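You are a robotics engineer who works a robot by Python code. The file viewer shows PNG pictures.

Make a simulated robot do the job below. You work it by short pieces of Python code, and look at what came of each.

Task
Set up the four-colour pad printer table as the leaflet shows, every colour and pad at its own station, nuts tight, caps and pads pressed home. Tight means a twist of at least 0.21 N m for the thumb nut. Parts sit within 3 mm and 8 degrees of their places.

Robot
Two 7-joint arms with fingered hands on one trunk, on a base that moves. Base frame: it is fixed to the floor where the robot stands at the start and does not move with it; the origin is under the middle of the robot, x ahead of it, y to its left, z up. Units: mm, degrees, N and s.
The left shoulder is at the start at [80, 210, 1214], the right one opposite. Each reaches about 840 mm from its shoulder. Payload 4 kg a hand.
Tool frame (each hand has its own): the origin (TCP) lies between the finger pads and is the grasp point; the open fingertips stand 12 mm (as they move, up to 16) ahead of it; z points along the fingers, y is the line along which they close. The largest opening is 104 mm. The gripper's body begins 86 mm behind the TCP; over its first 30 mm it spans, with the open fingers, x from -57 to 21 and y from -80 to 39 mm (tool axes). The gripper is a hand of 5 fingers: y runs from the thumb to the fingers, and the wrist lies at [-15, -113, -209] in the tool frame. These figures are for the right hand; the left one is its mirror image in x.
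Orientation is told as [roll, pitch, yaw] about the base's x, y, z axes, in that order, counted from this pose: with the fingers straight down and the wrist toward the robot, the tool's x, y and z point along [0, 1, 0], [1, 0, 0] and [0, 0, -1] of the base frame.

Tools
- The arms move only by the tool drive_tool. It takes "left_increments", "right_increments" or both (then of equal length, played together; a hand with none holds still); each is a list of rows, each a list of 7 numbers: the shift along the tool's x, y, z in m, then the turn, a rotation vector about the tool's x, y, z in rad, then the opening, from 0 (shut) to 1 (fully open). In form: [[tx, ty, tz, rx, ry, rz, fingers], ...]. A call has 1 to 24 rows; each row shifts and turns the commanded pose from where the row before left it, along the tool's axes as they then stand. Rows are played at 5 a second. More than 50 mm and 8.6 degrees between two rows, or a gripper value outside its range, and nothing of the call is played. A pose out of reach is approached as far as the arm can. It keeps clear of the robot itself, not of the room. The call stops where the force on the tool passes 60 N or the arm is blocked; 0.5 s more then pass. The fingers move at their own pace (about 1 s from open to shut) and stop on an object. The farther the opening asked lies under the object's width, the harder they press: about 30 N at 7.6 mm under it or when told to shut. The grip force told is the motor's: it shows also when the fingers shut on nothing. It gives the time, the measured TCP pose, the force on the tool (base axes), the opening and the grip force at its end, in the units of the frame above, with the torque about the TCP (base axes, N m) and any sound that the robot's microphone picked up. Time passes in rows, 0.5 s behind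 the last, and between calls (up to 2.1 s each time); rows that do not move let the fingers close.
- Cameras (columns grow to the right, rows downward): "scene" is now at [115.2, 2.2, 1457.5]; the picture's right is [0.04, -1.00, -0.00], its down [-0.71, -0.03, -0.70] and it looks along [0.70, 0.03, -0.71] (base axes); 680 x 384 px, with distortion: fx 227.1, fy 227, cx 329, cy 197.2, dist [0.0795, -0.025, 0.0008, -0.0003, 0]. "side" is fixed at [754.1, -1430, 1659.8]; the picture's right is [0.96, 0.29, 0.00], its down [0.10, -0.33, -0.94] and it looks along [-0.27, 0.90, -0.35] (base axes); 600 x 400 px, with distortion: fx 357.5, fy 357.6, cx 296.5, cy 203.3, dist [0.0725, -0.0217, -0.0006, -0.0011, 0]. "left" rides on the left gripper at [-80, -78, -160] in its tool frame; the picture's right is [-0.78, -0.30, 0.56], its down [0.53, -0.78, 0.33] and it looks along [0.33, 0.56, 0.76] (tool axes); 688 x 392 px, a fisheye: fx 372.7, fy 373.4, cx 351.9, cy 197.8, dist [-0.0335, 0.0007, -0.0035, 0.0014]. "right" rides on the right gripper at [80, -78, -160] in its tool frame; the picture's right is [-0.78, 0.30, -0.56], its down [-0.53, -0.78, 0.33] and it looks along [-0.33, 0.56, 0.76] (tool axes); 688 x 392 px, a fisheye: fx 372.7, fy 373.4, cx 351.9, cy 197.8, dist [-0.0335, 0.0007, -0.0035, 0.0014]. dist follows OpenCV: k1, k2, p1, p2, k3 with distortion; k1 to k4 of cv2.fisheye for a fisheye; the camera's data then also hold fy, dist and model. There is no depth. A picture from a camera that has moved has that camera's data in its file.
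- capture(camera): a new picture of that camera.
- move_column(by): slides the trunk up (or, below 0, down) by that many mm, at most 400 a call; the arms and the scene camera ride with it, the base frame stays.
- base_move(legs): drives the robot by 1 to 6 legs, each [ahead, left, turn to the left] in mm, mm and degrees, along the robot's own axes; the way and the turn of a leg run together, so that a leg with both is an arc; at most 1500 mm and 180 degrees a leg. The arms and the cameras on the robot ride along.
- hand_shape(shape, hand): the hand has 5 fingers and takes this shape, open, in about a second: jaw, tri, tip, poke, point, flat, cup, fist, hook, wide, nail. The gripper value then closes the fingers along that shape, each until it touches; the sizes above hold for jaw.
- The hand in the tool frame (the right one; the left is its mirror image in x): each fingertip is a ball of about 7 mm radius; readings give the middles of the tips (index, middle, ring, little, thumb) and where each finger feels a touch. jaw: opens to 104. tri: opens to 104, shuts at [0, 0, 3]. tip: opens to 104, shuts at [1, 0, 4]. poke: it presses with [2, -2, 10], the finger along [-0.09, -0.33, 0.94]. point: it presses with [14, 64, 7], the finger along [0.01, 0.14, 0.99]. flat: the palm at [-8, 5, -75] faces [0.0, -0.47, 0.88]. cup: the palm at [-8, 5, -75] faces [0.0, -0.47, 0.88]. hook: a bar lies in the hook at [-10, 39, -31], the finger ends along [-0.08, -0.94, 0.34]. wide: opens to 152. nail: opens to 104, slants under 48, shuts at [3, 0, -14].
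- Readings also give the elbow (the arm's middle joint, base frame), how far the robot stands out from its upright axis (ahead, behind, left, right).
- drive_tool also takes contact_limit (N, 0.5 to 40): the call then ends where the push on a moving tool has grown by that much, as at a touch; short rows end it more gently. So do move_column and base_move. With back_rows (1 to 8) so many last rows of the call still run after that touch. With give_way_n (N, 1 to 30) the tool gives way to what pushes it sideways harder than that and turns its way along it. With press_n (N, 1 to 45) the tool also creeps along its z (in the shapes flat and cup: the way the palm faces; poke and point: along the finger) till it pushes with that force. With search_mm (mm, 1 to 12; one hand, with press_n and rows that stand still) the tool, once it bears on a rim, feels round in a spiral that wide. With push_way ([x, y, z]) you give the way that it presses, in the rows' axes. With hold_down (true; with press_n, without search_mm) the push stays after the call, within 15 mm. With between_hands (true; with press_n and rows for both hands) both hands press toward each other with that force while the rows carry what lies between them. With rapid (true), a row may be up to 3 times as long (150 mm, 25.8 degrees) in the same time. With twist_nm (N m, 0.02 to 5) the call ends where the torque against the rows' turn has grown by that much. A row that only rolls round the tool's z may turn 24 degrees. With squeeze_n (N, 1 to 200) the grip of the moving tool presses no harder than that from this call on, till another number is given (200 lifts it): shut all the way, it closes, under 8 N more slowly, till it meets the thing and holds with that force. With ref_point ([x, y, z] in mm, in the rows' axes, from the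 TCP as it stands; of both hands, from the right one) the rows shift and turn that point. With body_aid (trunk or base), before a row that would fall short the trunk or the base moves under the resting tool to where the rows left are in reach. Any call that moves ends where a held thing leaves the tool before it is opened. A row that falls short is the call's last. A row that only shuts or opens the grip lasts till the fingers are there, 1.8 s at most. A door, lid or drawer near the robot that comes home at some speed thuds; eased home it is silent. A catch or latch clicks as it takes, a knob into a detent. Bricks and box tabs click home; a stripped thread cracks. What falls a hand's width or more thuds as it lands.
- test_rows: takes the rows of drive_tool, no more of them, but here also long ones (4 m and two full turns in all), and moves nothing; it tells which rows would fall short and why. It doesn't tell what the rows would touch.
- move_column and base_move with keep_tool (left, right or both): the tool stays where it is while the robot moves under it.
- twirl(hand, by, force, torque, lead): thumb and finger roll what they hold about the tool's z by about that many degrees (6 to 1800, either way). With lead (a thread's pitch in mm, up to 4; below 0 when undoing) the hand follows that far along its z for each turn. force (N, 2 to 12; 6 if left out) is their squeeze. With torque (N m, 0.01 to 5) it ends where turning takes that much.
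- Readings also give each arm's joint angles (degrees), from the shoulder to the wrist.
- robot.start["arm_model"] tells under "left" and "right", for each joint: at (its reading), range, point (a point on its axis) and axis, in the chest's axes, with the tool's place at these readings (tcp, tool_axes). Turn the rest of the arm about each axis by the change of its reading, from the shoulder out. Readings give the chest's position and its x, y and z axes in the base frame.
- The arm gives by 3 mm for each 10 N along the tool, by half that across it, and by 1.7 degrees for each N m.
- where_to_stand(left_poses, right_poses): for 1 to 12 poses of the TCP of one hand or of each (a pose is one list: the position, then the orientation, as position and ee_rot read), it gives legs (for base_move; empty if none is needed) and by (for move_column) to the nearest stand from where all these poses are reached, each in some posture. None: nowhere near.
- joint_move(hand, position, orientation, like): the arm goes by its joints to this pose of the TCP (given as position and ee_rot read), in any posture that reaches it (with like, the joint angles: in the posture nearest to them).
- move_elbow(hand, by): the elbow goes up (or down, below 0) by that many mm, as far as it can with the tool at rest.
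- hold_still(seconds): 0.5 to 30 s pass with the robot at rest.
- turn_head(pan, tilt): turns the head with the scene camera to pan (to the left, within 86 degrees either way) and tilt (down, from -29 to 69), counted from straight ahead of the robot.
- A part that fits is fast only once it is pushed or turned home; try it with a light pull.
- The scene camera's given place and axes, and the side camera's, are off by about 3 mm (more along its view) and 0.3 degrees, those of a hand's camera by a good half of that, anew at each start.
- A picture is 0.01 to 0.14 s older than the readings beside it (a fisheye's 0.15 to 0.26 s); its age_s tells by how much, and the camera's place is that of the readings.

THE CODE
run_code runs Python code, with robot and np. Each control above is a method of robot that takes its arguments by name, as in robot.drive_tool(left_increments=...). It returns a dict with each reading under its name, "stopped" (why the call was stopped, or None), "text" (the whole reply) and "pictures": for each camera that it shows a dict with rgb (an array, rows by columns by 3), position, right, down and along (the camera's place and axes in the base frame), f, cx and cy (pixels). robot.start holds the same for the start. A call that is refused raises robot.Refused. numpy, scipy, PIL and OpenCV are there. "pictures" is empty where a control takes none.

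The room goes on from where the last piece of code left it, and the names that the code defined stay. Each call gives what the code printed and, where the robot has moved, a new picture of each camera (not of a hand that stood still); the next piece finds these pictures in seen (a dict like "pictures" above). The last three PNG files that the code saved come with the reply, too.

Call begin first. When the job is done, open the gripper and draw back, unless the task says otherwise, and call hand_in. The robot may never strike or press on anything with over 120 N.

Request:
begin()

```text
The code runs in /workdir/runs/start0.
time: 0.0
left_position: [558.4, 212.8, 1095.1]
left_ee_rot: [0.0, 0.1, 0.0]
left_force: [0.4, 0.1, -0.3]
left_moment: [0.0, 0.0, 0.0]
left_width: 103.7
left_grip_force: 0.1
left_shape: jaw
left_fingertips: [[-6.0, 58.3, 2.7], [11.0, 58.1, 3.4], [27.8, 60.4, 0.5], [43.1, 57.2, -19.4], [-0.5, -59.4, 2.4]]
left_joint angles: [5.0, 56.3, -2.6, 95.9, 4.3, -115.0, 0.3]
left_elbow: [317.9, 231.5, 1032.8]
right_position: [483.1, -278.5, 1144.9]
right_ee_rot: [0.1, 0.2, 0.0]
right_force: [0.0, 0.1, -1.4]
right_moment: [0.02, -0.01, -0.04]
right_width: 103.7
right_grip_force: 0.0
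right_shape: jaw
right_fingertips: [[5.8, 57.2, 3.5], [-11.2, 58.6, 4.1], [-28.6, 58.4, 1.2], [-42.5, 56.9, -18.2], [0.4, -59.0, 1.6]]
right_joint angles: [46.5, 71.6, -34.8, 105.9, 52.5, -115.4, 25.3]
right_elbow: [265.3, -419.9, 1102.8]
trunk travel left (down, up): [-589.0, 251.0]
robot x, y, heading: [1.5, -0.4, 0.1]
stands out: [633.0, 270.0, 279.0, 496.0]
chest position: [4.1, -0.8, 1213.9]
chest axes: [[1.0, 0.0, -0.0029], [0.0, 1.0, 0.0005], [0.0029, -0.0005, 1.0]]
head pan, tilt: [2.1, 45.4]
at 0 s; pictures: scene, right, left, side
```

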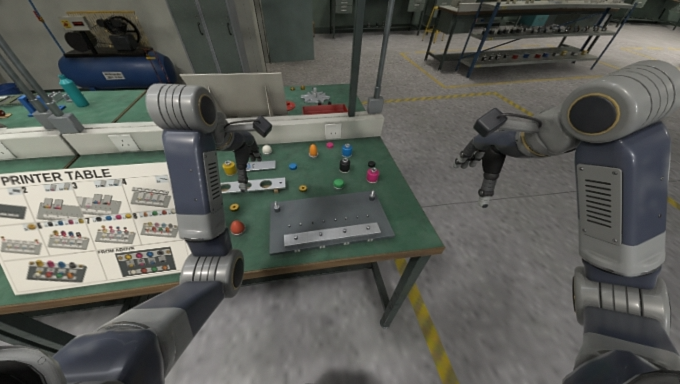

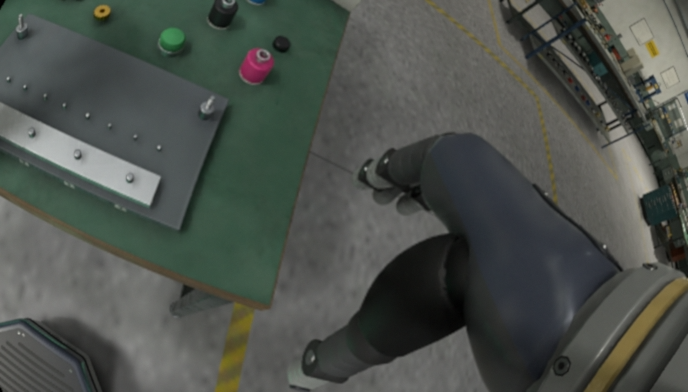

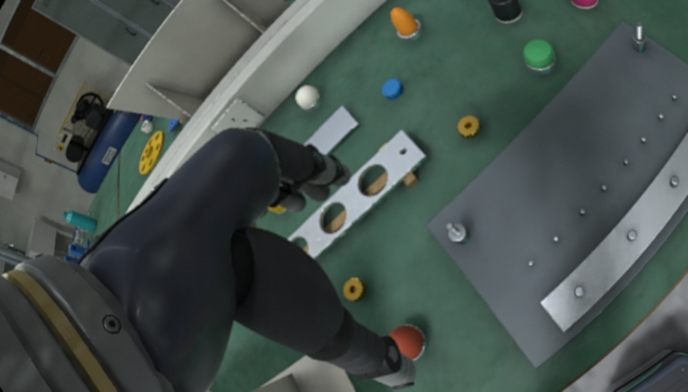

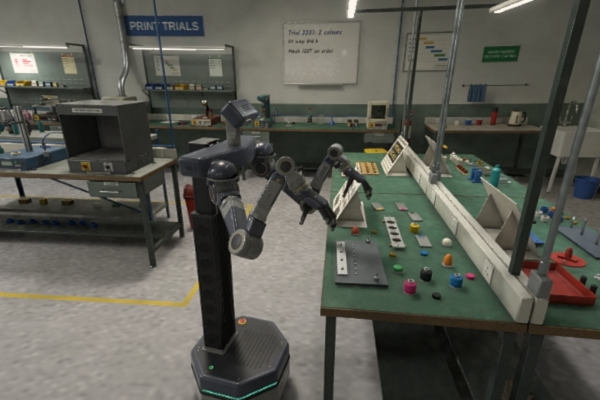

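```python
import cv2, os, json
from PIL import Image
s=robot.start
print([k for k in s.keys()])
for k,p in s['pictures'].items():
    print(k,{kk:(vv if kk!='rgb' else vv.shape) for kk,vv in p.items()})
print(s['arm_model'])
def save(img,name,scale=1,box=None):
    if box is not None:
        x0,y0,x1,y1=box; img=img[y0:y1,x0:x1]
    if scale!=1:
        img=cv2.resize(img,None,fx=scale,fy=scale,interpolation=cv2.INTER_CUBIC)
    Image.fromarray(img).save(name)
save(s['pictures']['scene']['rgb'],'a.png',5,(0,130,230,310))
save(s['pictures']['scene']['rgb'],'b.png',5,(200,120,450,280))
print(os.getcwd(), os.listdir('.'))
```

```text
['stopped', 'text', 'time', 'left_position', 'left_ee_rot', 'left_force', 'left_moment', 'left_width', 'left_grip_force', 'left_shape', 'left_fingertips', 'left_joint angles', 'left_elbow', 'right_position', 'right_ee_rot', 'right_force', 'right_moment', 'right_width', 'right_grip_force', 'right_shape', 'right_fingertips', 'right_joint angles', 'right_elbow', 'trunk travel left (down, up)', 'robot x, y, heading', 'stands out', 'chest position', 'chest axes', 'head pan, tilt', 'pictures', 'arm_model']
scene {'position': array([ 115.2,    2.2, 1457.5]), 'right': array([ 3.700e-02, -9.993e-01, -6.000e-04]), 'down': array([-0.713 , -0.026 , -0.7007]), 'along': array([ 0.7002,  0.0264, -0.7135]), 'f': 227.1, 'cx': 329.0, 'cy': 197.2, 'fy': 227.0, 'dist': array([ 0.0795, -0.025 ,  0.0008, -0.0003,  0.    ]), 'model': 'radial', 'age_s': 0.039, 'rgb': (384, 680, 3)}
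right {'position': array([ 405.2, -198.3, 1306.5]), 'right': array([ 0.2961, -0.7764,  0.5563]), 'down': array([-0.7779, -0.534 , -0.3313]), 'along': array([ 0.5543, -0.3347, -0.762 ]), 'f': 372.7, 'cx': 351.9, 'cy': 197.8, 'fy': 373.4, 'dist': array([-0.0335,  0.0007, -0.0035,  0.0014]), 'model': 'fisheye', 'age_s': 0.221, 'rgb': (392, 688, 3)}
left {'position': array([ 479.9,  133.9, 1255.7]), 'right': array([-0.296 , -0.7755, -0.5577]), 'down': array([-0.7766,  0.5353, -0.3323]), 'along': array([ 0.5562,  0.3347, -0.7607]), 'f': 372.7, 'cx': 351.9, 'cy': 197.8, 'fy': 373.4, 'dist': array([-0.0335,  0.0007, -0.0035,  0.0014]), 'model': 'fisheye', 'age_s': 0.181, 'rgb': (392, 688, 3)}
side {'position': array([  754.1, -1430. ,  1659.8]), 'right': array([0.9572, 0.2893, 0.    ]), 'down': array([ 0.1003, -0.3318, -0.938 ]), 'along': array([-0.2714,  0.8979, -0.3466]), 'f': 357.5, 'cx': 296.5, 'cy': 203.3, 'fy': 357.6, 'dist': array([ 0.0725, -0.0217, -0.0006, -0.0011,  0.    ]), 'model': 'radial', 'age_s': 0.042, 'rgb': (400, 600, 3)}
{'left': {'at': [4.98, 56.35, -2.62, 95.88, 4.28, -115.04, 0.32], 'range': [[-107.0, 107.0], [-66.0, 124.0], [-147.0, 147.0], [2.0, 147.0], [-164.0, 164.0], [-115.0, 115.0], [-172.0, 172.0]], 'point': [[76.3, 210.7, 70.2], [76.5, 210.6, 0.2], [151.3, 217.1, -49.4], [314.7, 232.2, -182.0], [341.7, 230.3, -87.7], [436.5, 229.4, 92.9], [478.9, 229.3, 37.2]], 'axis': [[-0.0029, 0.0005, 1.0], [0.0867, -0.9962, 0.0008], [-0.8309, -0.0719, 0.5518], [0.0615, -0.9974, -0.0374], [-0.465, 0.0045, -0.8853], [-0.0045, -1.0, -0.0027], [-0.6053, 0.0006, 0.796]], 'slides': [False, False, False, False, False, False, False], 'tcp': [550.9, 214.2, -115.8], 'tool_axes': [[0.0, 1.0, -0.0007], [1.0, 0.0, 0.0044], [0.0044, -0.0007, -1.0]]}, 'right': {'at': [46.51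, 71.55, -34.84, 105.87, 52.5, -115.45, 25.27], 'range': [[-107.0, 107.0], [-66.0, 124.0], [-147.0, 147.0], [2.0, 147.0], [-164.0, 164.0], [-115.0, 115.0], [-172.0, 172.0]], 'point': [[76.3, -209.3, 70.4], [76.5, -209.4, 0.4], [135.3, -271.3, -27.8], [260.8, -420.0, -109.4], [282.4, -370.8, -27.4], [361.9, -292.2, 143.3], [404.3, -292.2, 87.6]], 'axis': [[0.0029, -0.0005, -1.0], [-0.7255, -0.6883, -0.0017], [0.6538, -0.6884, -0.3142], [-0.4726, -0.6957, 0.541], [0.3896, 0.3856, 0.8363], [0.3394, -0.9043, 0.2588], [0.6056, -0.0005, -0.7958]], 'slides': [False, False, False, False, False, False, False], 'tcp': [476.4, -277.3, -65.4], 'tool_axes': [[0.0004, 1.0, -0.0003], [1.0, -0.0004, 0.0048], [0.0048, -0.0003, -1.0]]}}
/workdir/runs/start0 ['now.json', '.link', '.new', 'a.png', '.mark', '.shown', 'printed.txt', 'pics', 'b.png']
at 0 s; pictures: a.png, b.png
```

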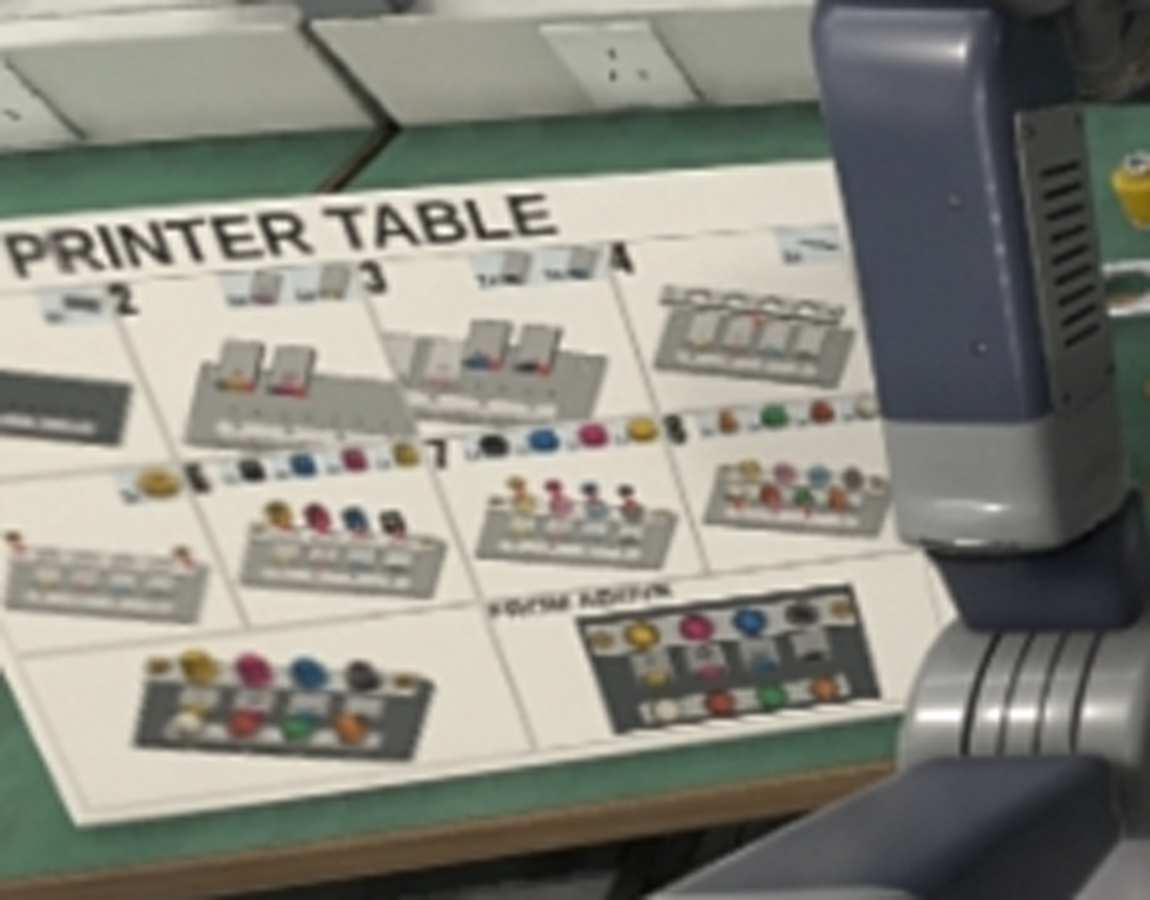

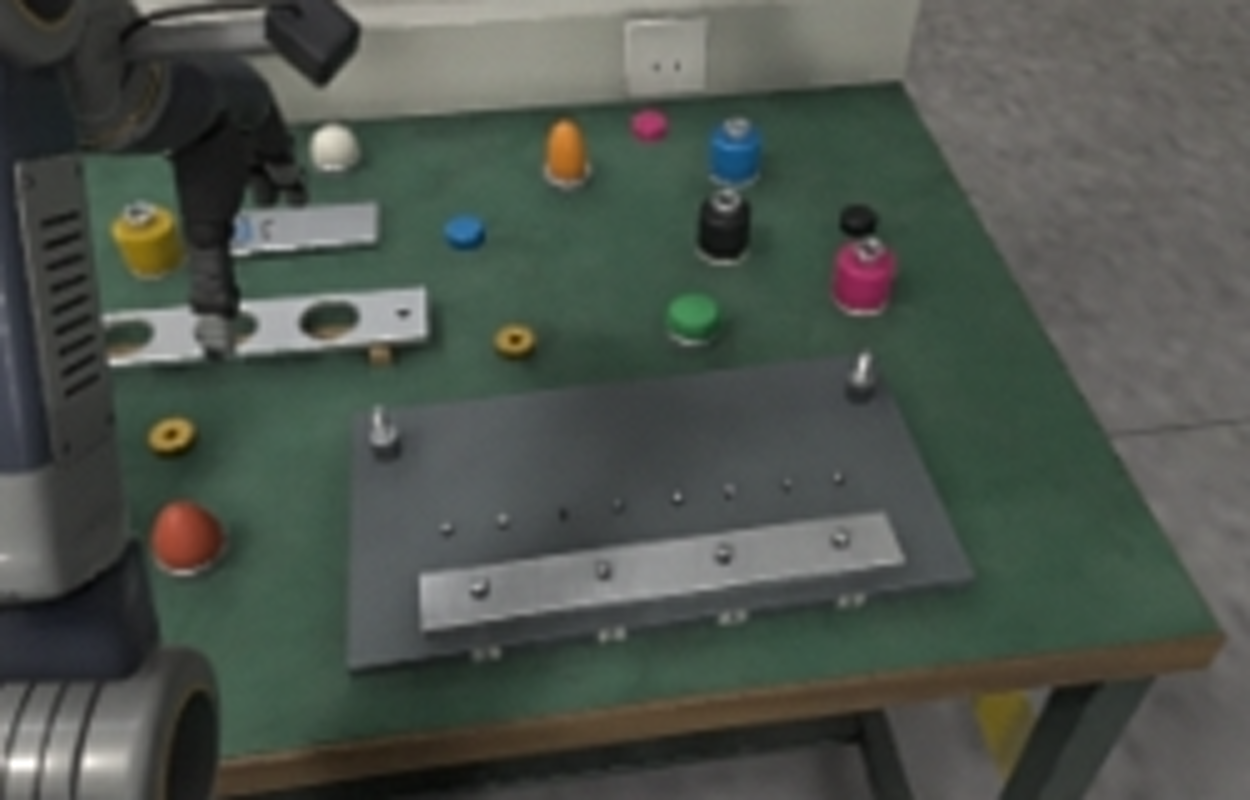

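```python
lib = r'''
import numpy as np, cv2
from PIL import Image
from scipy.spatial.transform import Rotation as Rot
from scipy.optimize import least_squares
np.set_printoptions(precision=2,suppress=True,linewidth=160)
R0=np.array([[0,1,0],[1,0,0],[0,0,-1.]]).T
def rpy2R(r): return Rot.from_euler('xyz',r,degrees=True).as_matrix()@R0
def R2rpy(R): return Rot.from_matrix(R@R0.T).as_euler('xyz',degrees=True)
def camR(c):
    M=np.array([c['right'],c['down'],c['along']],float).T
    u,s_,vt=np.linalg.svd(M); return u@vt
def camK(c): return np.array([[c['f'],0,c['cx']],[0,c['fy'],c['cy']],[0,0,1.]])
def proj(c,P):
    P=np.asarray(P,float); sh=P.shape[:-1]
    q=(P.reshape(-1,3)-c['position'])@camR(c)
    d=c['dist']
    if c['model']=='fisheye':
        r=np.hypot(q[:,0],q[:,1]); th=np.arctan2(r,q[:,2])
        td=th*(1+d[0]*th**2+d[1]*th**4+d[2]*th**6+d[3]*th**8)
        k=td/np.maximum(r,1e-9); x=q[:,0]*k; y=q[:,1]*k
    else:
        a=q[:,0]/q[:,2]; b=q[:,1]/q[:,2]; r2=a*a+b*b
        k=1+d[0]*r2+d[1]*r2**2+d[4]*r2**3
        x=a*k+2*d[2]*a*b+d[3]*(r2+2*a*a); y=b*k+d[2]*(r2+2*b*b)+2*d[3]*a*b
    return np.stack([c['f']*x+c['cx'],c['fy']*y+c['cy']],-1).reshape(sh+(2,))
def ray(c,uv):
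    uv=np.asarray(uv,float); sh=uv.shape[:-1]; uv=uv.reshape(-1,2)
    x=(uv[:,0]-c['cx'])/c['f']; y=(uv[:,1]-c['cy'])/c['fy']; d=c['dist']
    if c['model']=='fisheye':
        td=np.hypot(x,y); th=td.copy()
        for i in range(20): th=td/(1+d[0]*th**2+d[1]*th**4+d[2]*th**6+d[3]*th**8)
        k=np.sin(th)/np.maximum(td,1e-9); q=np.stack([x*k,y*k,np.cos(th)],-1)
    else:
        a=x.copy(); b=y.copy()
        for i in range(30):
            r2=a*a+b*b; k=1+d[0]*r2+d[1]*r2**2+d[4]*r2**3
            a,b=(x-2*d[2]*a*b-d[3]*(r2+2*a*a))/k,(y-d[2]*(r2+2*b*b)-2*d[3]*a*b)/k
        q=np.stack([a,b,np.ones_like(a)],-1); q/=np.linalg.norm(q,axis=1)[:,None]
    return (q@camR(c).T).reshape(sh+(3,))
def onz(c,uv,z):
    r=ray(c,uv); t=(z-c['position'][2])/r[...,2]
    return c['position']+r*t[...,None] if r.ndim>1 else c['position']+r*t
def tri(obs):
    A=np.zeros((3,3)); b=np.zeros(3)
    for c,uv in obs:
        r=ray(c,uv); M=np.eye(3)-np.outer(r,r); A+=M; b+=M@c['position']
    P=np.linalg.solve(A,b)
    return P,[np.round(proj(c,P)-uv,1).tolist() for c,uv in obs]
def save(img,name,scale=1,box=None):
    if box is not None:
        x0,y0,x1,y1=[int(v) for v in box]; img=img[max(y0,0):y1,max(x0,0):x1]
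    if scale!=1: img=cv2.resize(img,None,fx=scale,fy=scale,interpolation=cv2.INTER_CUBIC)
    Image.fromarray(img).save(name)
def sample(c,P):
    uv=proj(c,P).astype(np.float32)
    out=cv2.remap(c['rgb'],uv[...,0],uv[...,1],cv2.INTER_CUBIC)
    out[((P-c['position'])@c['along'])<0]=0
    return out
def ortho(c,xr,yr,z,s=3,grid=None,name=None):
    # top view: up = +x, left = +y
    xs=xr[1]-(np.arange(int((xr[1]-xr[0])*s))+.5)/s; ys=yr[1]-(np.arange(int((yr[1]-yr[0])*s))+.5)/s
    X,Y=np.meshgrid(xs,ys,indexing='ij')
    im=sample(c,np.stack([X,Y,np.full_like(X,z)],-1)).copy()
    if grid:
        ov=im.copy()
        for x in np.arange(np.ceil(xr[0]/grid)*grid,xr[1],grid):
            v=int(round((xr[1]-x)*s-.5)); cv2.line(ov,(0,v),(im.shape[1],v),(255,255,0),1)
        for y in np.arange(np.ceil(yr[0]/grid)*grid,yr[1],grid):
            u=int(round((yr[1]-y)*s-.5)); cv2.line(ov,(u,0),(u,im.shape[0]),(255,255,0),1)
        im=cv2.addWeighted(im,.75,ov,.25,0)
        for x in np.arange(np.ceil(xr[0]/grid)*grid,xr[1],grid):
            cv2.putText(im,'%d'%x,(2,int((xr[1]-x)*s)-2),0,.4,(255,255,0),1)
        for y in np.arange(np.ceil(yr[0]/grid)*grid,yr[1],grid):
            cv2.putText(im,'%d'%y,(int((yr[1]-y)*s)+2,12),0,.4,(255,255,0),1)
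    if name: Image.fromarray(im).save(name)
    return im
def view(c,P,half,npx=900,up=(0,0,1),name=None):
    # pinhole view from the camera's place toward P, upright; half = half width in mm at P
    P=np.asarray(P,float); a=P-c['position']; D=np.linalg.norm(a); a/=D
    r=np.cross(a,up); r/=np.linalg.norm(r); d=np.cross(a,r)
    hw,hh=(half,half) if np.isscalar(half) else half
    s=npx/(2*hw)
    U,V=np.meshgrid((np.arange(npx)-npx/2+.5)/s,(np.arange(int(2*hh*s))-int(2*hh*s)/2+.5)/s)
    im=sample(c,P+U[...,None]*r+V[...,None]*d)
    vc=dict(position=c['position'],right=r,down=d,along=a,f=D*s,fy=D*s,cx=npx/2-.5,cy=int(2*hh*s)/2-.5,dist=np.zeros(5),model='radial',rgb=im)
    if name: Image.fromarray(im).save(name)
    return vc
'''
open('lib.py','w').write(lib); exec(lib)
P0=s['pictures']
# stud tops
print(tri([(P0['left'],(450,226)),(P0['right'],(22,15)),(P0['scene'],(275.5,202))]))
print(tri([(P0['left'],(640,25)),(P0['right'],(212,97)),(P0['scene'],(372.5,190.5))]))
print('nut',tri([(P0['left'],(468,124)),(P0['right'],(102,11)),(P0['scene'],(302.6,187.5))]))
print('corner',tri([(P0['right'],(271,305)),(P0['scene'],(444,246.5)),(P0['side'],(321,308))]))
print('plate corner',tri([(P0['right'],(180,228)),(P0['scene'],(394,234.5))]))
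save(P0['side']['rgb'],'a.png',5,(300,150,540,340))
```

```text
(array([636.25, 199.75, 899.61]), [[-1.5, 2.5], [0.1, 0.6], [0.7, -0.6]])
(array([ 699.18, -134.05,  907.97]), [[-0.9, 3.5], [-2.0, -0.1], [1.7, -1.2]])
nut (array([755.35, 124.02, 859.65]), [[-0.5, 4.8], [0.5, -0.7], [1.1, -0.8]])
corner (array([ 522.23, -343.72,  839.66]), [[-3.8, -0.4], [1.9, -0.2], [0.6, 0.2]])
plate corner (array([ 551.62, -192.59,  847.04]), [[-0.7, -2.1], [0.7, 0.6]])
at 0 s; pictures: a.png
```

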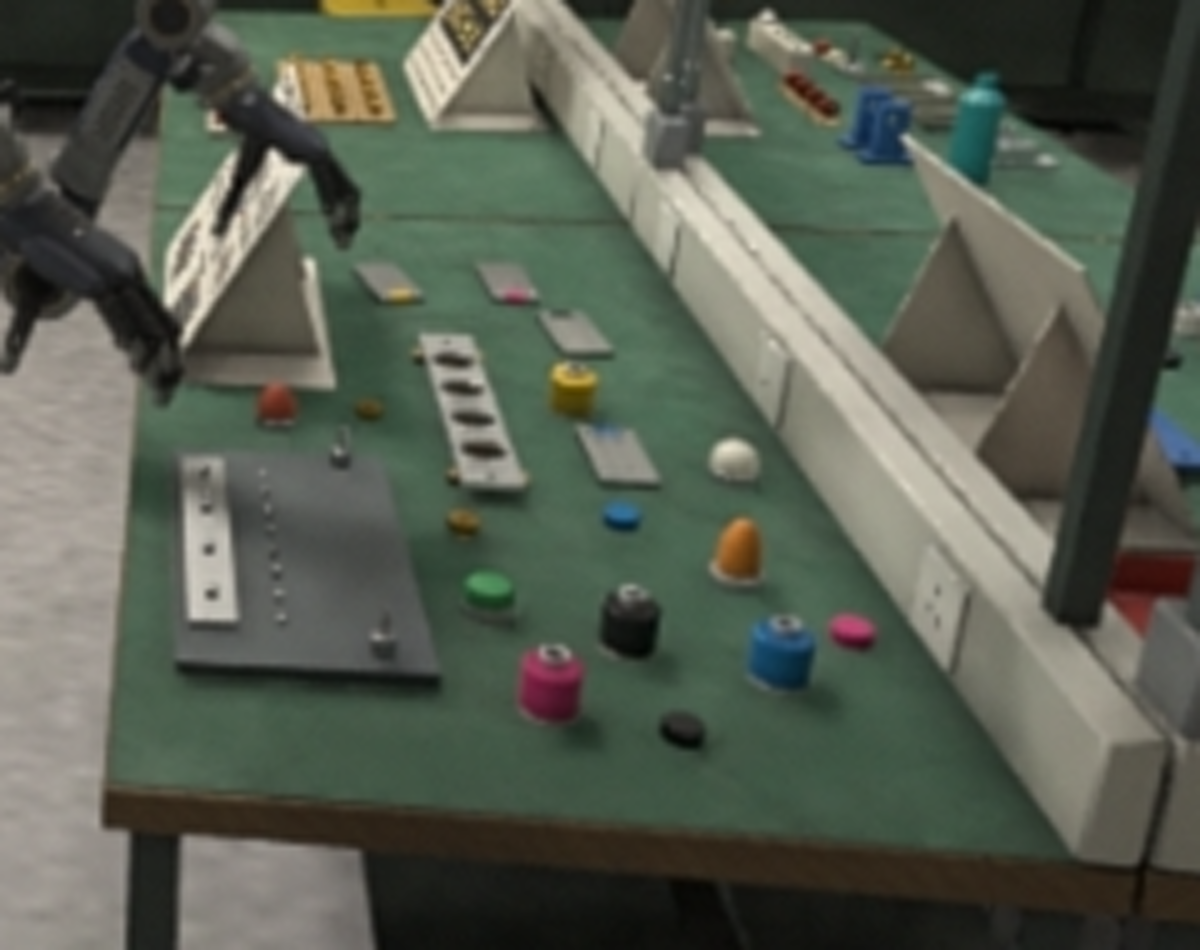

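```python
c=P0['scene']
print('leaflet bottom left',onz(c,(15.5,295),843),'bottom mid',onz(c,(180,273),843))
print(onz(P0['side'],(300+335/5,150+385/5),842),onz(P0['side'],(300+178/5,150+385/5),842),onz(P0['side'],(300+315/5,150+257/5),842))
r=ray(P0['side'],(300+305/5,150+168/5)); 
for y in (380,420,460): print(P0['side']['position']+r*(y+1430)/r[1])
for uv in [(0,173),(90,167),(165,162)]:
    print([onz(c,uv,z) for z in (980,1020,1060)])
ortho(P0['side'],(480,1100),(-380,1000),842,s=1,grid=100,name='a.png')
ortho(P0['scene'],(480,1100),(-380,1000),842,s=1,grid=100,name='b.png')
```

```text
leaflet bottom left [339.92 812.61 843.  ] bottom mid [407.68 428.59 843.  ]
[601.16 436.91 842.  ] [433.72 385.81 842.  ] [528.65 851.98 842.  ]
[ 558.68  380.   1108.19]
[ 554.36  420.   1096.  ]
[ 550.04  460.   1083.81]
[array([ 652.99, 1038.51,  980.  ]), array([ 607.94,  951.69, 1020.  ]), array([ 562.89,  864.88, 1060.  ])]
[array([691.97, 787.38, 980.  ]), array([ 643.66,  721.61, 1020.  ]), array([ 595.34,  655.83, 1060.  ])]
[array([729.27, 574.14, 980.  ]), array([ 677.83,  526.23, 1020.  ]), array([ 626.39,  478.32, 1060.  ])]
at 0 s; pictures: a.png, b.png
```

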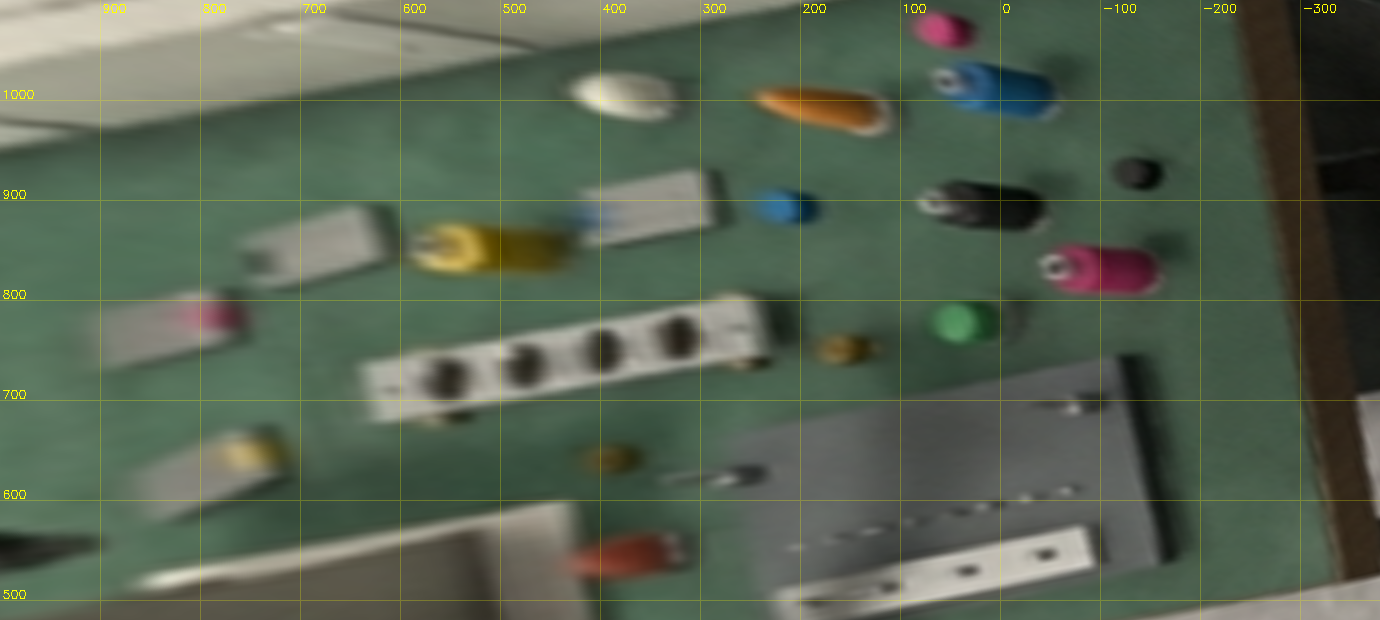

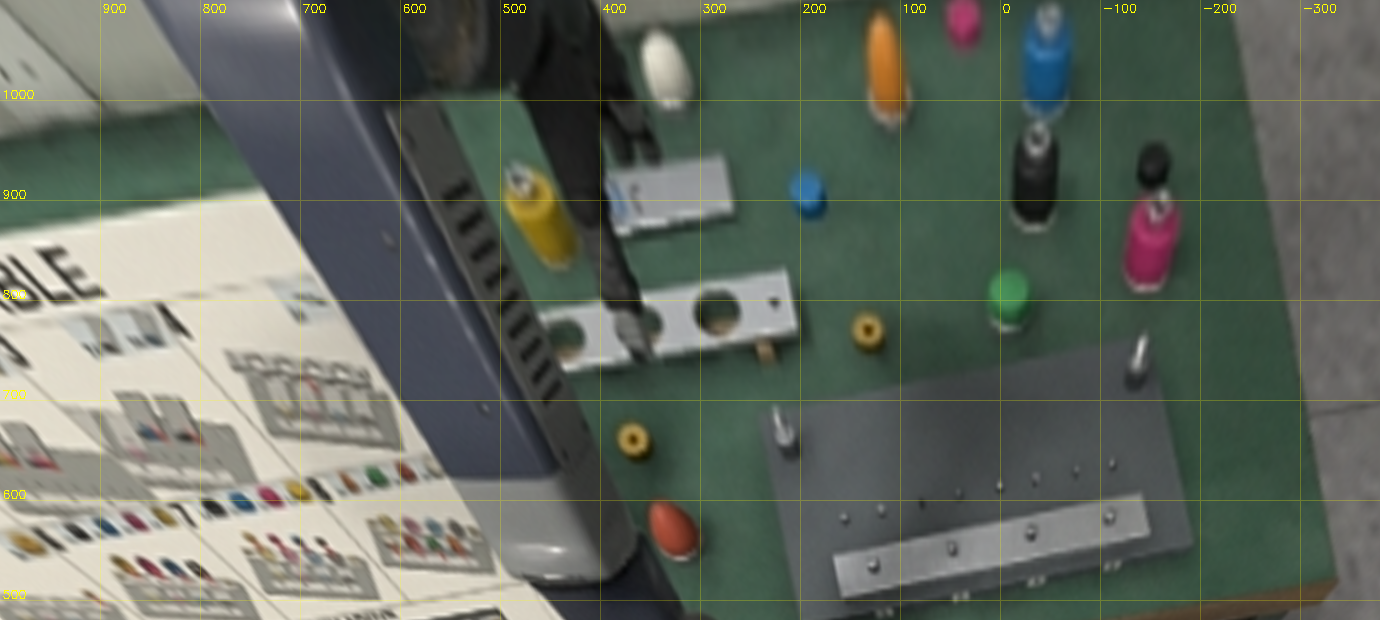

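```python
lib2 = r'''
import time as _t
ST={}; PIC={}; LOG=[]
GRIP={'left':1.0,'right':1.0}
def upd(r):
    for k,v in r.items():
        if k not in('pictures','text','arm_model'): ST[k]=v
    for k,v in r.get('pictures',{}).items(): PIC[k]=v
    ST['text']=r['text']; LOG.append(r['text'])
    return r
def pos(h): return np.array(ST[h+'_position'],float)
def rot(h): return rpy2R(ST[h+'_ee_rot'])
def st(h,extra=False):
    print(h,'t',ST['time'],'p',ST[h+'_position'],'rpy',ST[h+'_ee_rot'],'F',ST[h+'_force'],'M',ST[h+'_moment'],'w',ST[h+'_width'],'g',ST[h+'_grip_force'],'| stopped:',ST['stopped'])
    if extra: print('   q',ST[h+'_joint angles'],'elbow',ST[h+'_elbow'],'chest',ST['chest position'],'base',ST['robot x, y, heading'])
def other():
    known=('time:','left_','right_','trunk travel','robot x, y','stands out','chest ','head pan')
    for l in ST['text'].split('\n'):
        if not l.startswith(known) or 'touch' in l or 'mean' in l: print('   >',l)
def mkrows(p,R,way,g0,step=40,astep=8):
    rows=[]
    for w in way:
        p1=p if w[0] is None else np.array(w[0],float); R1=R if w[1] is None else (np.array(w[1]) if np.ndim(w[1])==2 else rpy2R(w[1]))
        g=g0 if len(w)<3 or w[2] is None else w[2]
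        rv=Rot.from_matrix(R.T@R1).as_rotvec()
        n=max(1,int(np.ceil(np.linalg.norm(p1-p)/step-1e-6)),int(np.ceil(np.degrees(np.linalg.norm(rv))/astep-1e-6)))
        dp=(p1-p)/n; dR=Rot.from_rotvec(rv/n).as_matrix()
        for i in range(n):
            rows.append([float(v) for v in (R.T@dp)/1000]+[float(v) for v in rv/n]+[float(g)]); R=R@dR
        p=p1; R=R1; g0=g
    return rows
def drive(h,rows,quiet=False,**kw):
    for i in range(0,len(rows),24):
        r=upd(robot.drive_tool(**{h+'_increments':rows[i:i+24]},**kw)); GRIP[h]=rows[i:i+24][-1][6]
        if r['stopped']: break
    if not quiet: st(h); other()
    return r
def path(h,way,step=40,astep=8,still=0,quiet=False,**kw):
    rows=mkrows(pos(h),rot(h),way,GRIP[h],step,astep)
    rows+= [[0,0,0,0,0,0,rows[-1][6]]]*still
    return drive(h,rows,quiet,**kw)
def go(h,p=None,R=None,g=None,**kw): return path(h,[(p,R,g)],**kw)
def rel(h,d,g=None,step=40,still=0,quiet=False,**kw):
    return path(h,[(pos(h)+np.array(d,float),None,g)],step=step,still=still,quiet=quiet,**kw)
def test(h,way):
    rows=mkrows(pos(h),rot(h),way,GRIP[h],4000,179)
    r=robot.test_rows(**{h+'_increments':rows}); print(r['text']); return r
def grip(h,g,n=2,quiet=False,**kw): return drive(h,[[0,0,0,0,0,0,float(g)]]*n,quiet,**kw)
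def cap(n):
    r=robot.capture(camera=n); PIC[n]=r['pictures'][n]; return PIC[n]
def hold(t=0.5): return upd(robot.hold_still(seconds=t))
def shape(h,sh):
    r=upd(robot.hand_shape(shape=sh,hand=h)); GRIP[h]=1.0; return r
AM=robot.start['arm_model']
def fk(h,q,chest=None,axes=None):
    m=AM[h]; R=np.eye(3); t=np.zeros(3); pts=[]; axs=[]
    for i in range(7):
        a=np.array(m['axis'][i]); a=a/np.linalg.norm(a); p=np.array(m['point'][i])
        pts.append(R@p+t); axs.append(R@a)
        Ri=Rot.from_rotvec(a*np.radians(q[i]-m['at'][i])).as_matrix()
        t=R@(p-Ri@p)+t; R=R@Ri
    tcp=R@np.array(m['tcp'])+t; Rt=R@np.array(m['tool_axes']).T
    C=np.array(ST['chest position'] if chest is None else chest); A=np.array(ST['chest axes'] if axes is None else axes).T
    return A@tcp+C, A@Rt, np.array(pts)@A.T+C, np.array(axs)@A.T
'''
open('lib2.py','w').write(lib2); exec(lib2)
upd(robot.start)
print(fk('left',ST['left_joint angles']))
test('left',[((450,260,1170),(0,-10,10)),((330,480,1170),(0,-15,10)),((340,600,1120),(0,-15,10))])
```

```text
(array([ 554.68,  213.61, 1096.37]), array([[ 0.,  1.,  0.],
       [ 1., -0., -0.],
       [-0.,  0., -1.]]), array([[  80.6 ,  209.86, 1283.98],
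       [  80.6 ,  209.8 , 1213.98],
       [ 155.21,  216.35, 1164.1 ],
       [ 318.11,  231.55, 1030.89],
       [ 345.43,  229.65, 1125.1 ],
       [ 440.84,  228.77, 1305.38],
       [ 483.09,  228.68, 1249.57]]), array([[ 0.  , -0.  ,  1.  ],
       [ 0.09, -1.  ,  0.  ],
       [-0.83, -0.07,  0.55],
       [ 0.06, -1.  , -0.04],
       [-0.47,  0.  , -0.88],
       [-0.  , -1.  , -0.  ],
       [-0.6 ,  0.  ,  0.8 ]]))
every row is in reach
left fingertips at the last pose, as now bent (base frame): [[395.0, 605.0, 1133.0], [393.0, 622.0, 1132.0], [390.0, 638.0, 1136.0], [379.0, 652.0, 1154.0], [282.0, 591.0, 1103.0]]
at 0 s; pictures: scene, side
```

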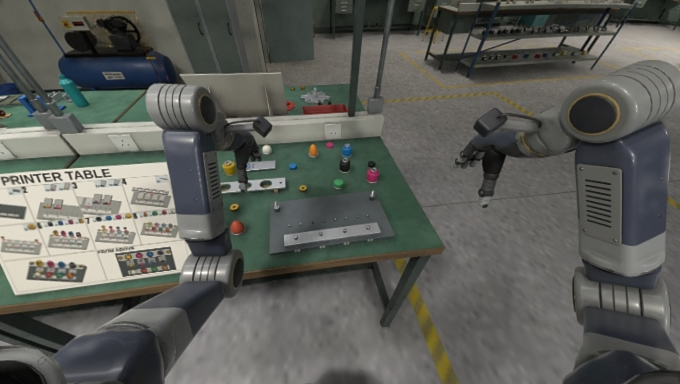

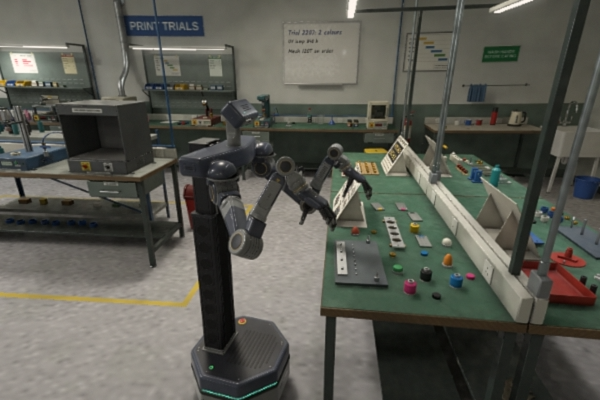

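```python
upd(robot.move_column(by=150)); st('left',True)
path('left',[((450,300,1220),(0,-10,10)),((350,480,1190),(0,-15,10)),((340,600,1150),(0,-15,10))],still=2); st('left',True)
c=cap('left'); save(c['rgb'],'a.png',2)
```

```text
left t 2.4 p [556.2, 214.4, 1244.9] rpy [0.1, 0.2, 0.0] F [0.1, 0.4, 0.5] M [0.0, -0.02, -0.02] w 103.7 g 0.0 | stopped: None
   q [5.1, 56.3, -2.7, 95.9, 4.4, -115.1, 0.4] elbow [317.9, 230.3, 1182.1] chest [4.4, -0.6, 1363.8] base [1.5, -0.4, 0.1]
left t 6.4 p [339.2, 596.4, 1151.7] rpy [-0.1, -15.0, 10.3] F [-0.4, -0.3, 0.3] M [-0.01, 0.0, 0.02] w 103.7 g 0.1 | stopped: None
   > left_mean force: [0.11, 0.11, 0.09]
   > right_mean force: [0.12, -0.1, 0.0]
   > left joints allow a turn about the tool's z of: [150.0, -250.0]
left t 6.4 p [339.2, 596.4, 1151.7] rpy [-0.1, -15.0, 10.3] F [-0.4, -0.3, 0.3] M [-0.01, 0.0, 0.02] w 103.7 g 0.1 | stopped: None
   q [71.0, 37.9, 6.8, 92.6, 43.5, -100.9, -46.9] elbow [138.1, 368.8, 1117.6] chest [3.0, 1.3, 1364.6] base [1.5, -0.4, 0.1]
at 6 s; pictures: scene, right, left, side, a.png
```

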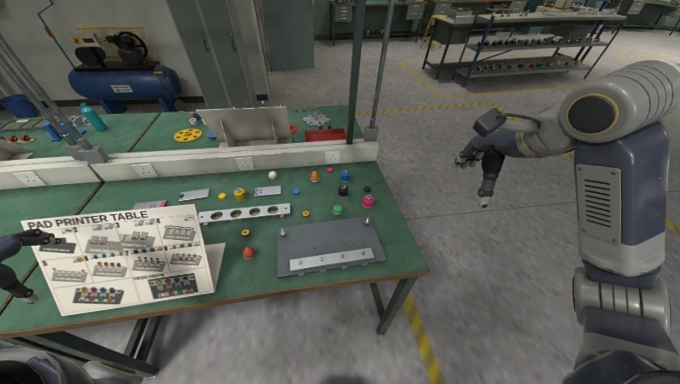

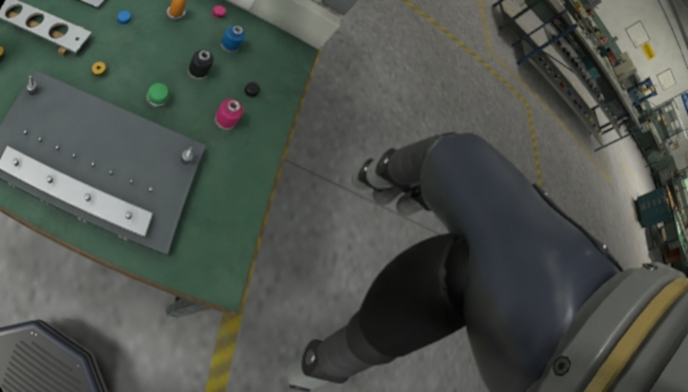

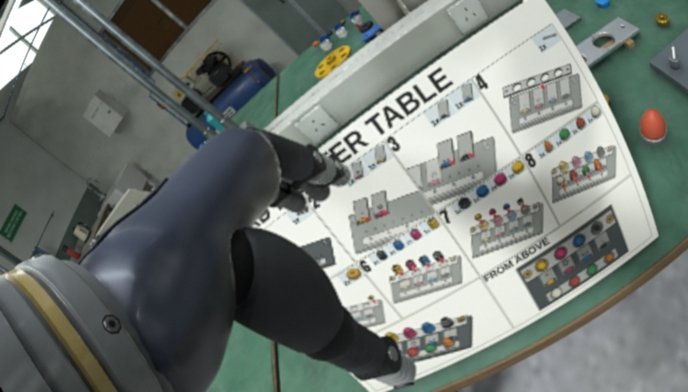

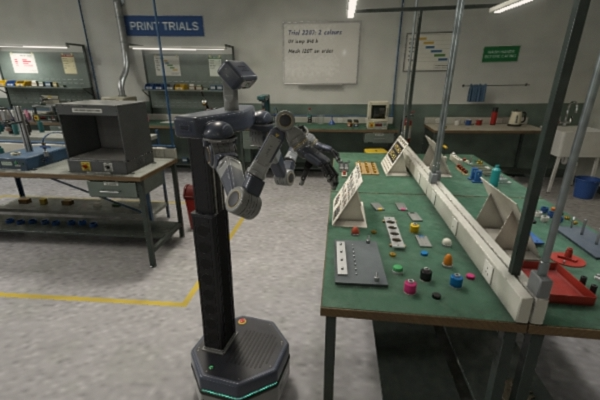

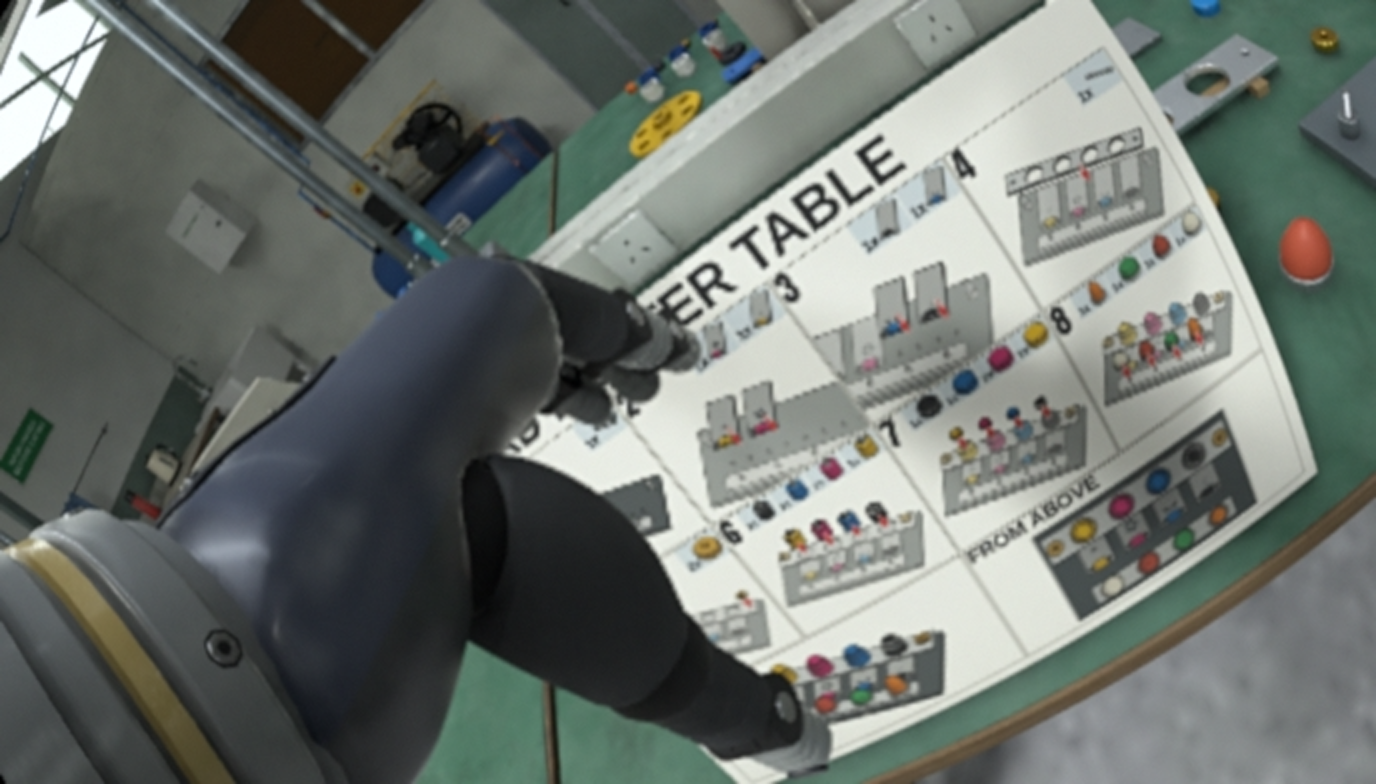

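```python
c=PIC['left']; sc=PIC['scene']
A,e=tri([(c,(658,236)),(sc,(214.5,291))]);print('BR',A,e)
B,e=tri([(c,(450,74)),(sc,(147,213)),(P0['scene'],(110,172.5))]);print('E',B,e)
print(tri([(c,(613,206)),(sc,(193.5,272)),(P0['scene'],(170,247))]))
print(tri([(c,(540,309.5)),(sc,(152,299)),(P0['scene'],(123,277))]))
print(tri([(sc,(62,316)),(P0['scene'],(15.5,295))]))
save(sc['rgb'],'a.png',5,(0,160,260,330))
```

```text
BR [420.43 357.96 769.54] [[6.9, 19.0], [2.3, -10.5]]
E [ 503.45  499.44 1081.34] [[44.6, 21.7], [-25.2, -26.9], [11.8, 13.6]]
(array([435.5 , 416.94, 891.44]), [[13.7, 16.4], [-12.0, -17.0], [11.5, 8.0]])
(array([387.8 , 547.26, 814.05]), [[10.5, 12.5], [-14.4, -14.9], [14.6, 7.1]])
(array([ 115.2,    2.2, 1457.5]), [[-23.0, -10.5], [23.5, 10.5]])
at 6 s; pictures: a.png
```

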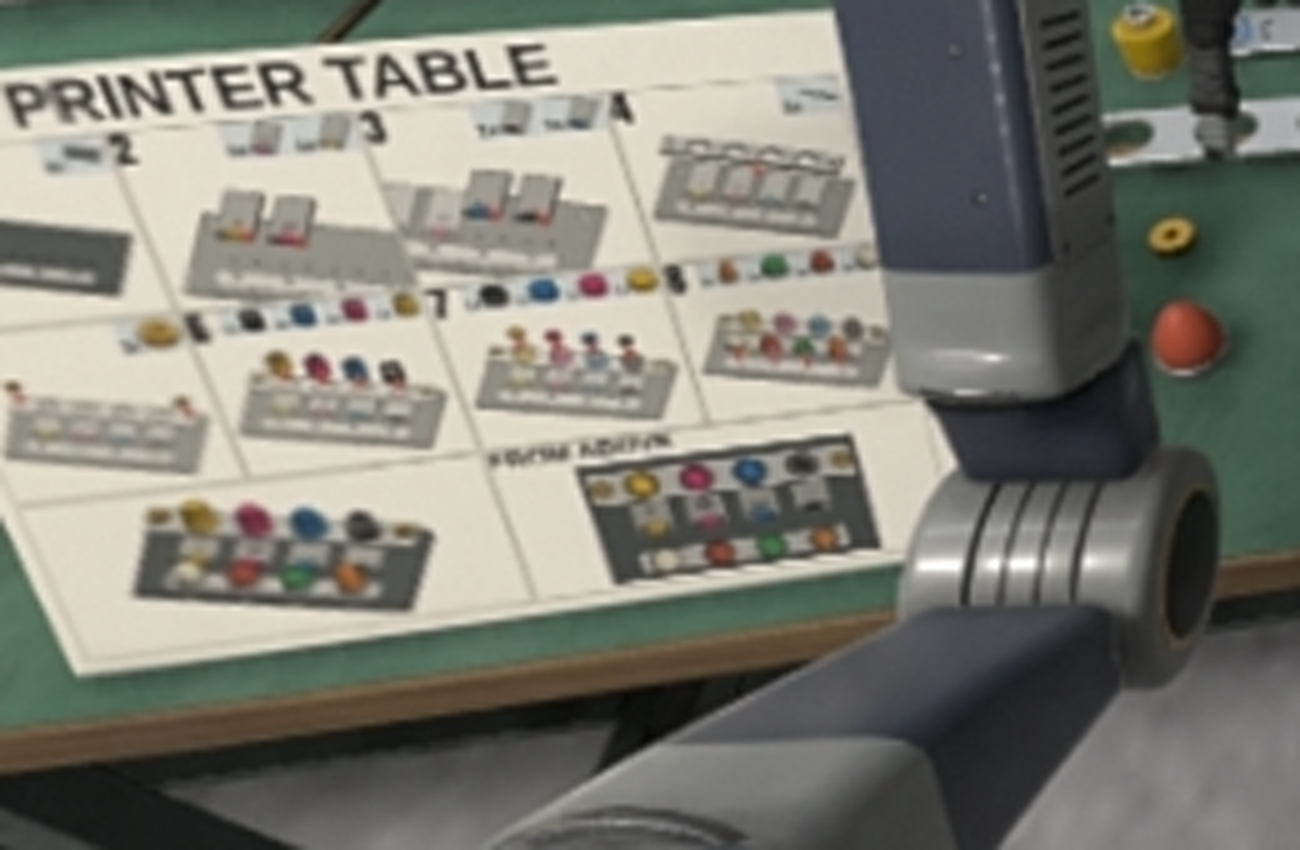

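```python
c=PIC['left']; sc=cap('scene'); print(sc['position'],c['position'],c['age_s'])
A,e=tri([(c,(658,236)),(sc,(214.5,291))]);print('BR',A,e)
B,e=tri([(c,(450,74)),(sc,(147,213)),(P0['scene'],(110,172.5))]);print('E',B,e)
print(tri([(c,(613,206)),(sc,(193.5,272)),(P0['scene'],(170,247))]))
print(tri([(c,(540,309.5)),(sc,(152,299)),(P0['scene'],(123,277))]))
print(tri([(sc,(62,316)),(P0['scene'],(15.5,295))]))
save(sc['rgb'],'a.png',5,(0,160,260,330))
```

```text
[ 114.2    3.6 1607.9] [ 239.5  497.6 1287.2] 0.184
BR [412.12 381.37 863.86] [[0.3, 0.8], [0.1, -0.3]]
E [ 524.89  525.13 1107.33] [[1.2, 1.9], [0.5, 0.3], [-0.8, -1.3]]
(array([439.2 , 431.43, 930.77]), [[0.2, 1.5], [0.6, 0.5], [-0.4, -1.2]])
(array([383.77, 550.25, 872.68]), [[0.4, 4.1], [1.7, -0.8], [-1.0, -1.1]])
(array([337.23, 804.26, 849.4 ]), [[0.1, -0.1], [-0.2, 0.1]])
at 6 s; pictures: a.png
```

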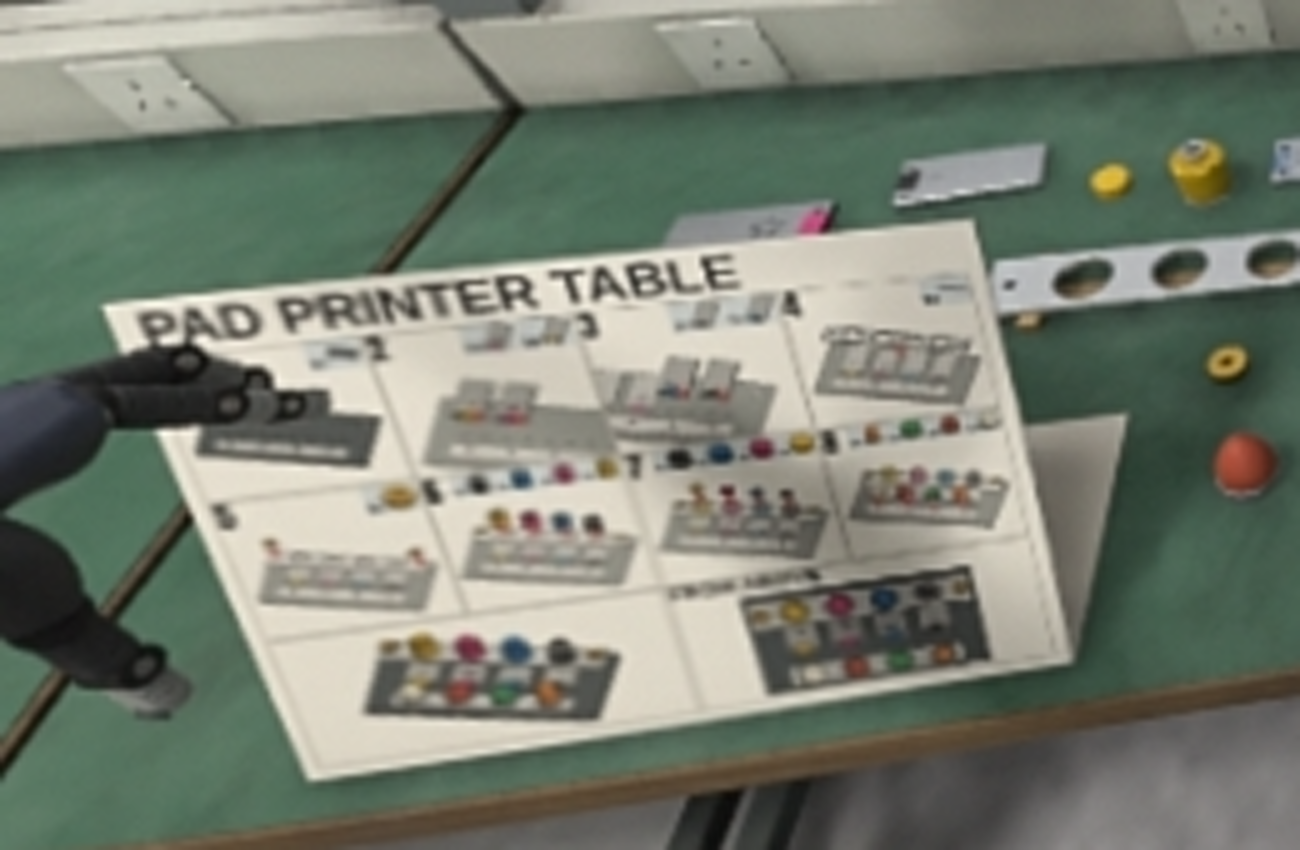

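```python
LO=np.array([337,804,853.]); LU=np.array([75,-423,0.]); LU/=np.linalg.norm(LU)
LV=np.array([136*.985,136*.174,252]); LV-=LU*(LV@LU); LV/=np.linalg.norm(LV); LN=np.cross(LU,LV); print(LN)
def leaf(c,ur,vr,s=4):
    U,V=np.meshgrid(ur[0]+np.arange(int((ur[1]-ur[0])*s))/s,vr[1]-np.arange(int((vr[1]-vr[0])*s))/s)
    return sample(c,LO+U[...,None]*LU+V[...,None]*LV)
CAMT={'left':np.array([-80,-78,-160.]),'right':np.array([80,-78,-160.])}
shape('left','fist')
LP={}
def lookleaf(u,v,d=225,key=None):
    R=rpy2R((0,0,10)); cp=LO+u*LU+v*LV+d*LN
    go('left',cp-R@CAMT['left'],R,still=3); print(ST['left_elbow'])
    LP[key]=cap('left')
lookleaf(330,230,key='tr')
lookleaf(330,130,key='br')
save(leaf(LP['tr'],(200,440),(120,300),5),'a.png')
save(leaf(LP['br'],(200,440),(0,190),5),'b.png')
```

```text
[-0.87 -0.15  0.48]
left t 9.6 p [373.7, 557.5, 1001.6] rpy [0.0, 0.0, 9.8] F [-0.1, 1.1, 0.4] M [0.01, -0.01, 0.0] w 0.0 g 0.2 | stopped: None
   > left_mean force: [0.3, 0.32, -0.44]
   > right_mean force: [0.05, -0.31, 0.38]
   > left joints allow a turn about the tool's z of: [140.0, -220.0]
[129.2, 309.6, 1085.8]
left t 10.9 p [322.3, 548.6, 910.8] rpy [0.0, -0.2, 10.0] F [0.1, -0.3, -0.5] M [0.01, 0.01, 0.03] w 0.0 g 0.1 | stopped: None
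   > left_mean force: [-0.07, 0.07, -0.26]
   > right_mean force: [0.26, -0.01, -0.16]
   > left joints allow a turn about the tool's z of: [130.0, -220.0]
[104.5, 263.5, 1070.2]
at 11 s; pictures: scene, left, side, a.png, b.png
```

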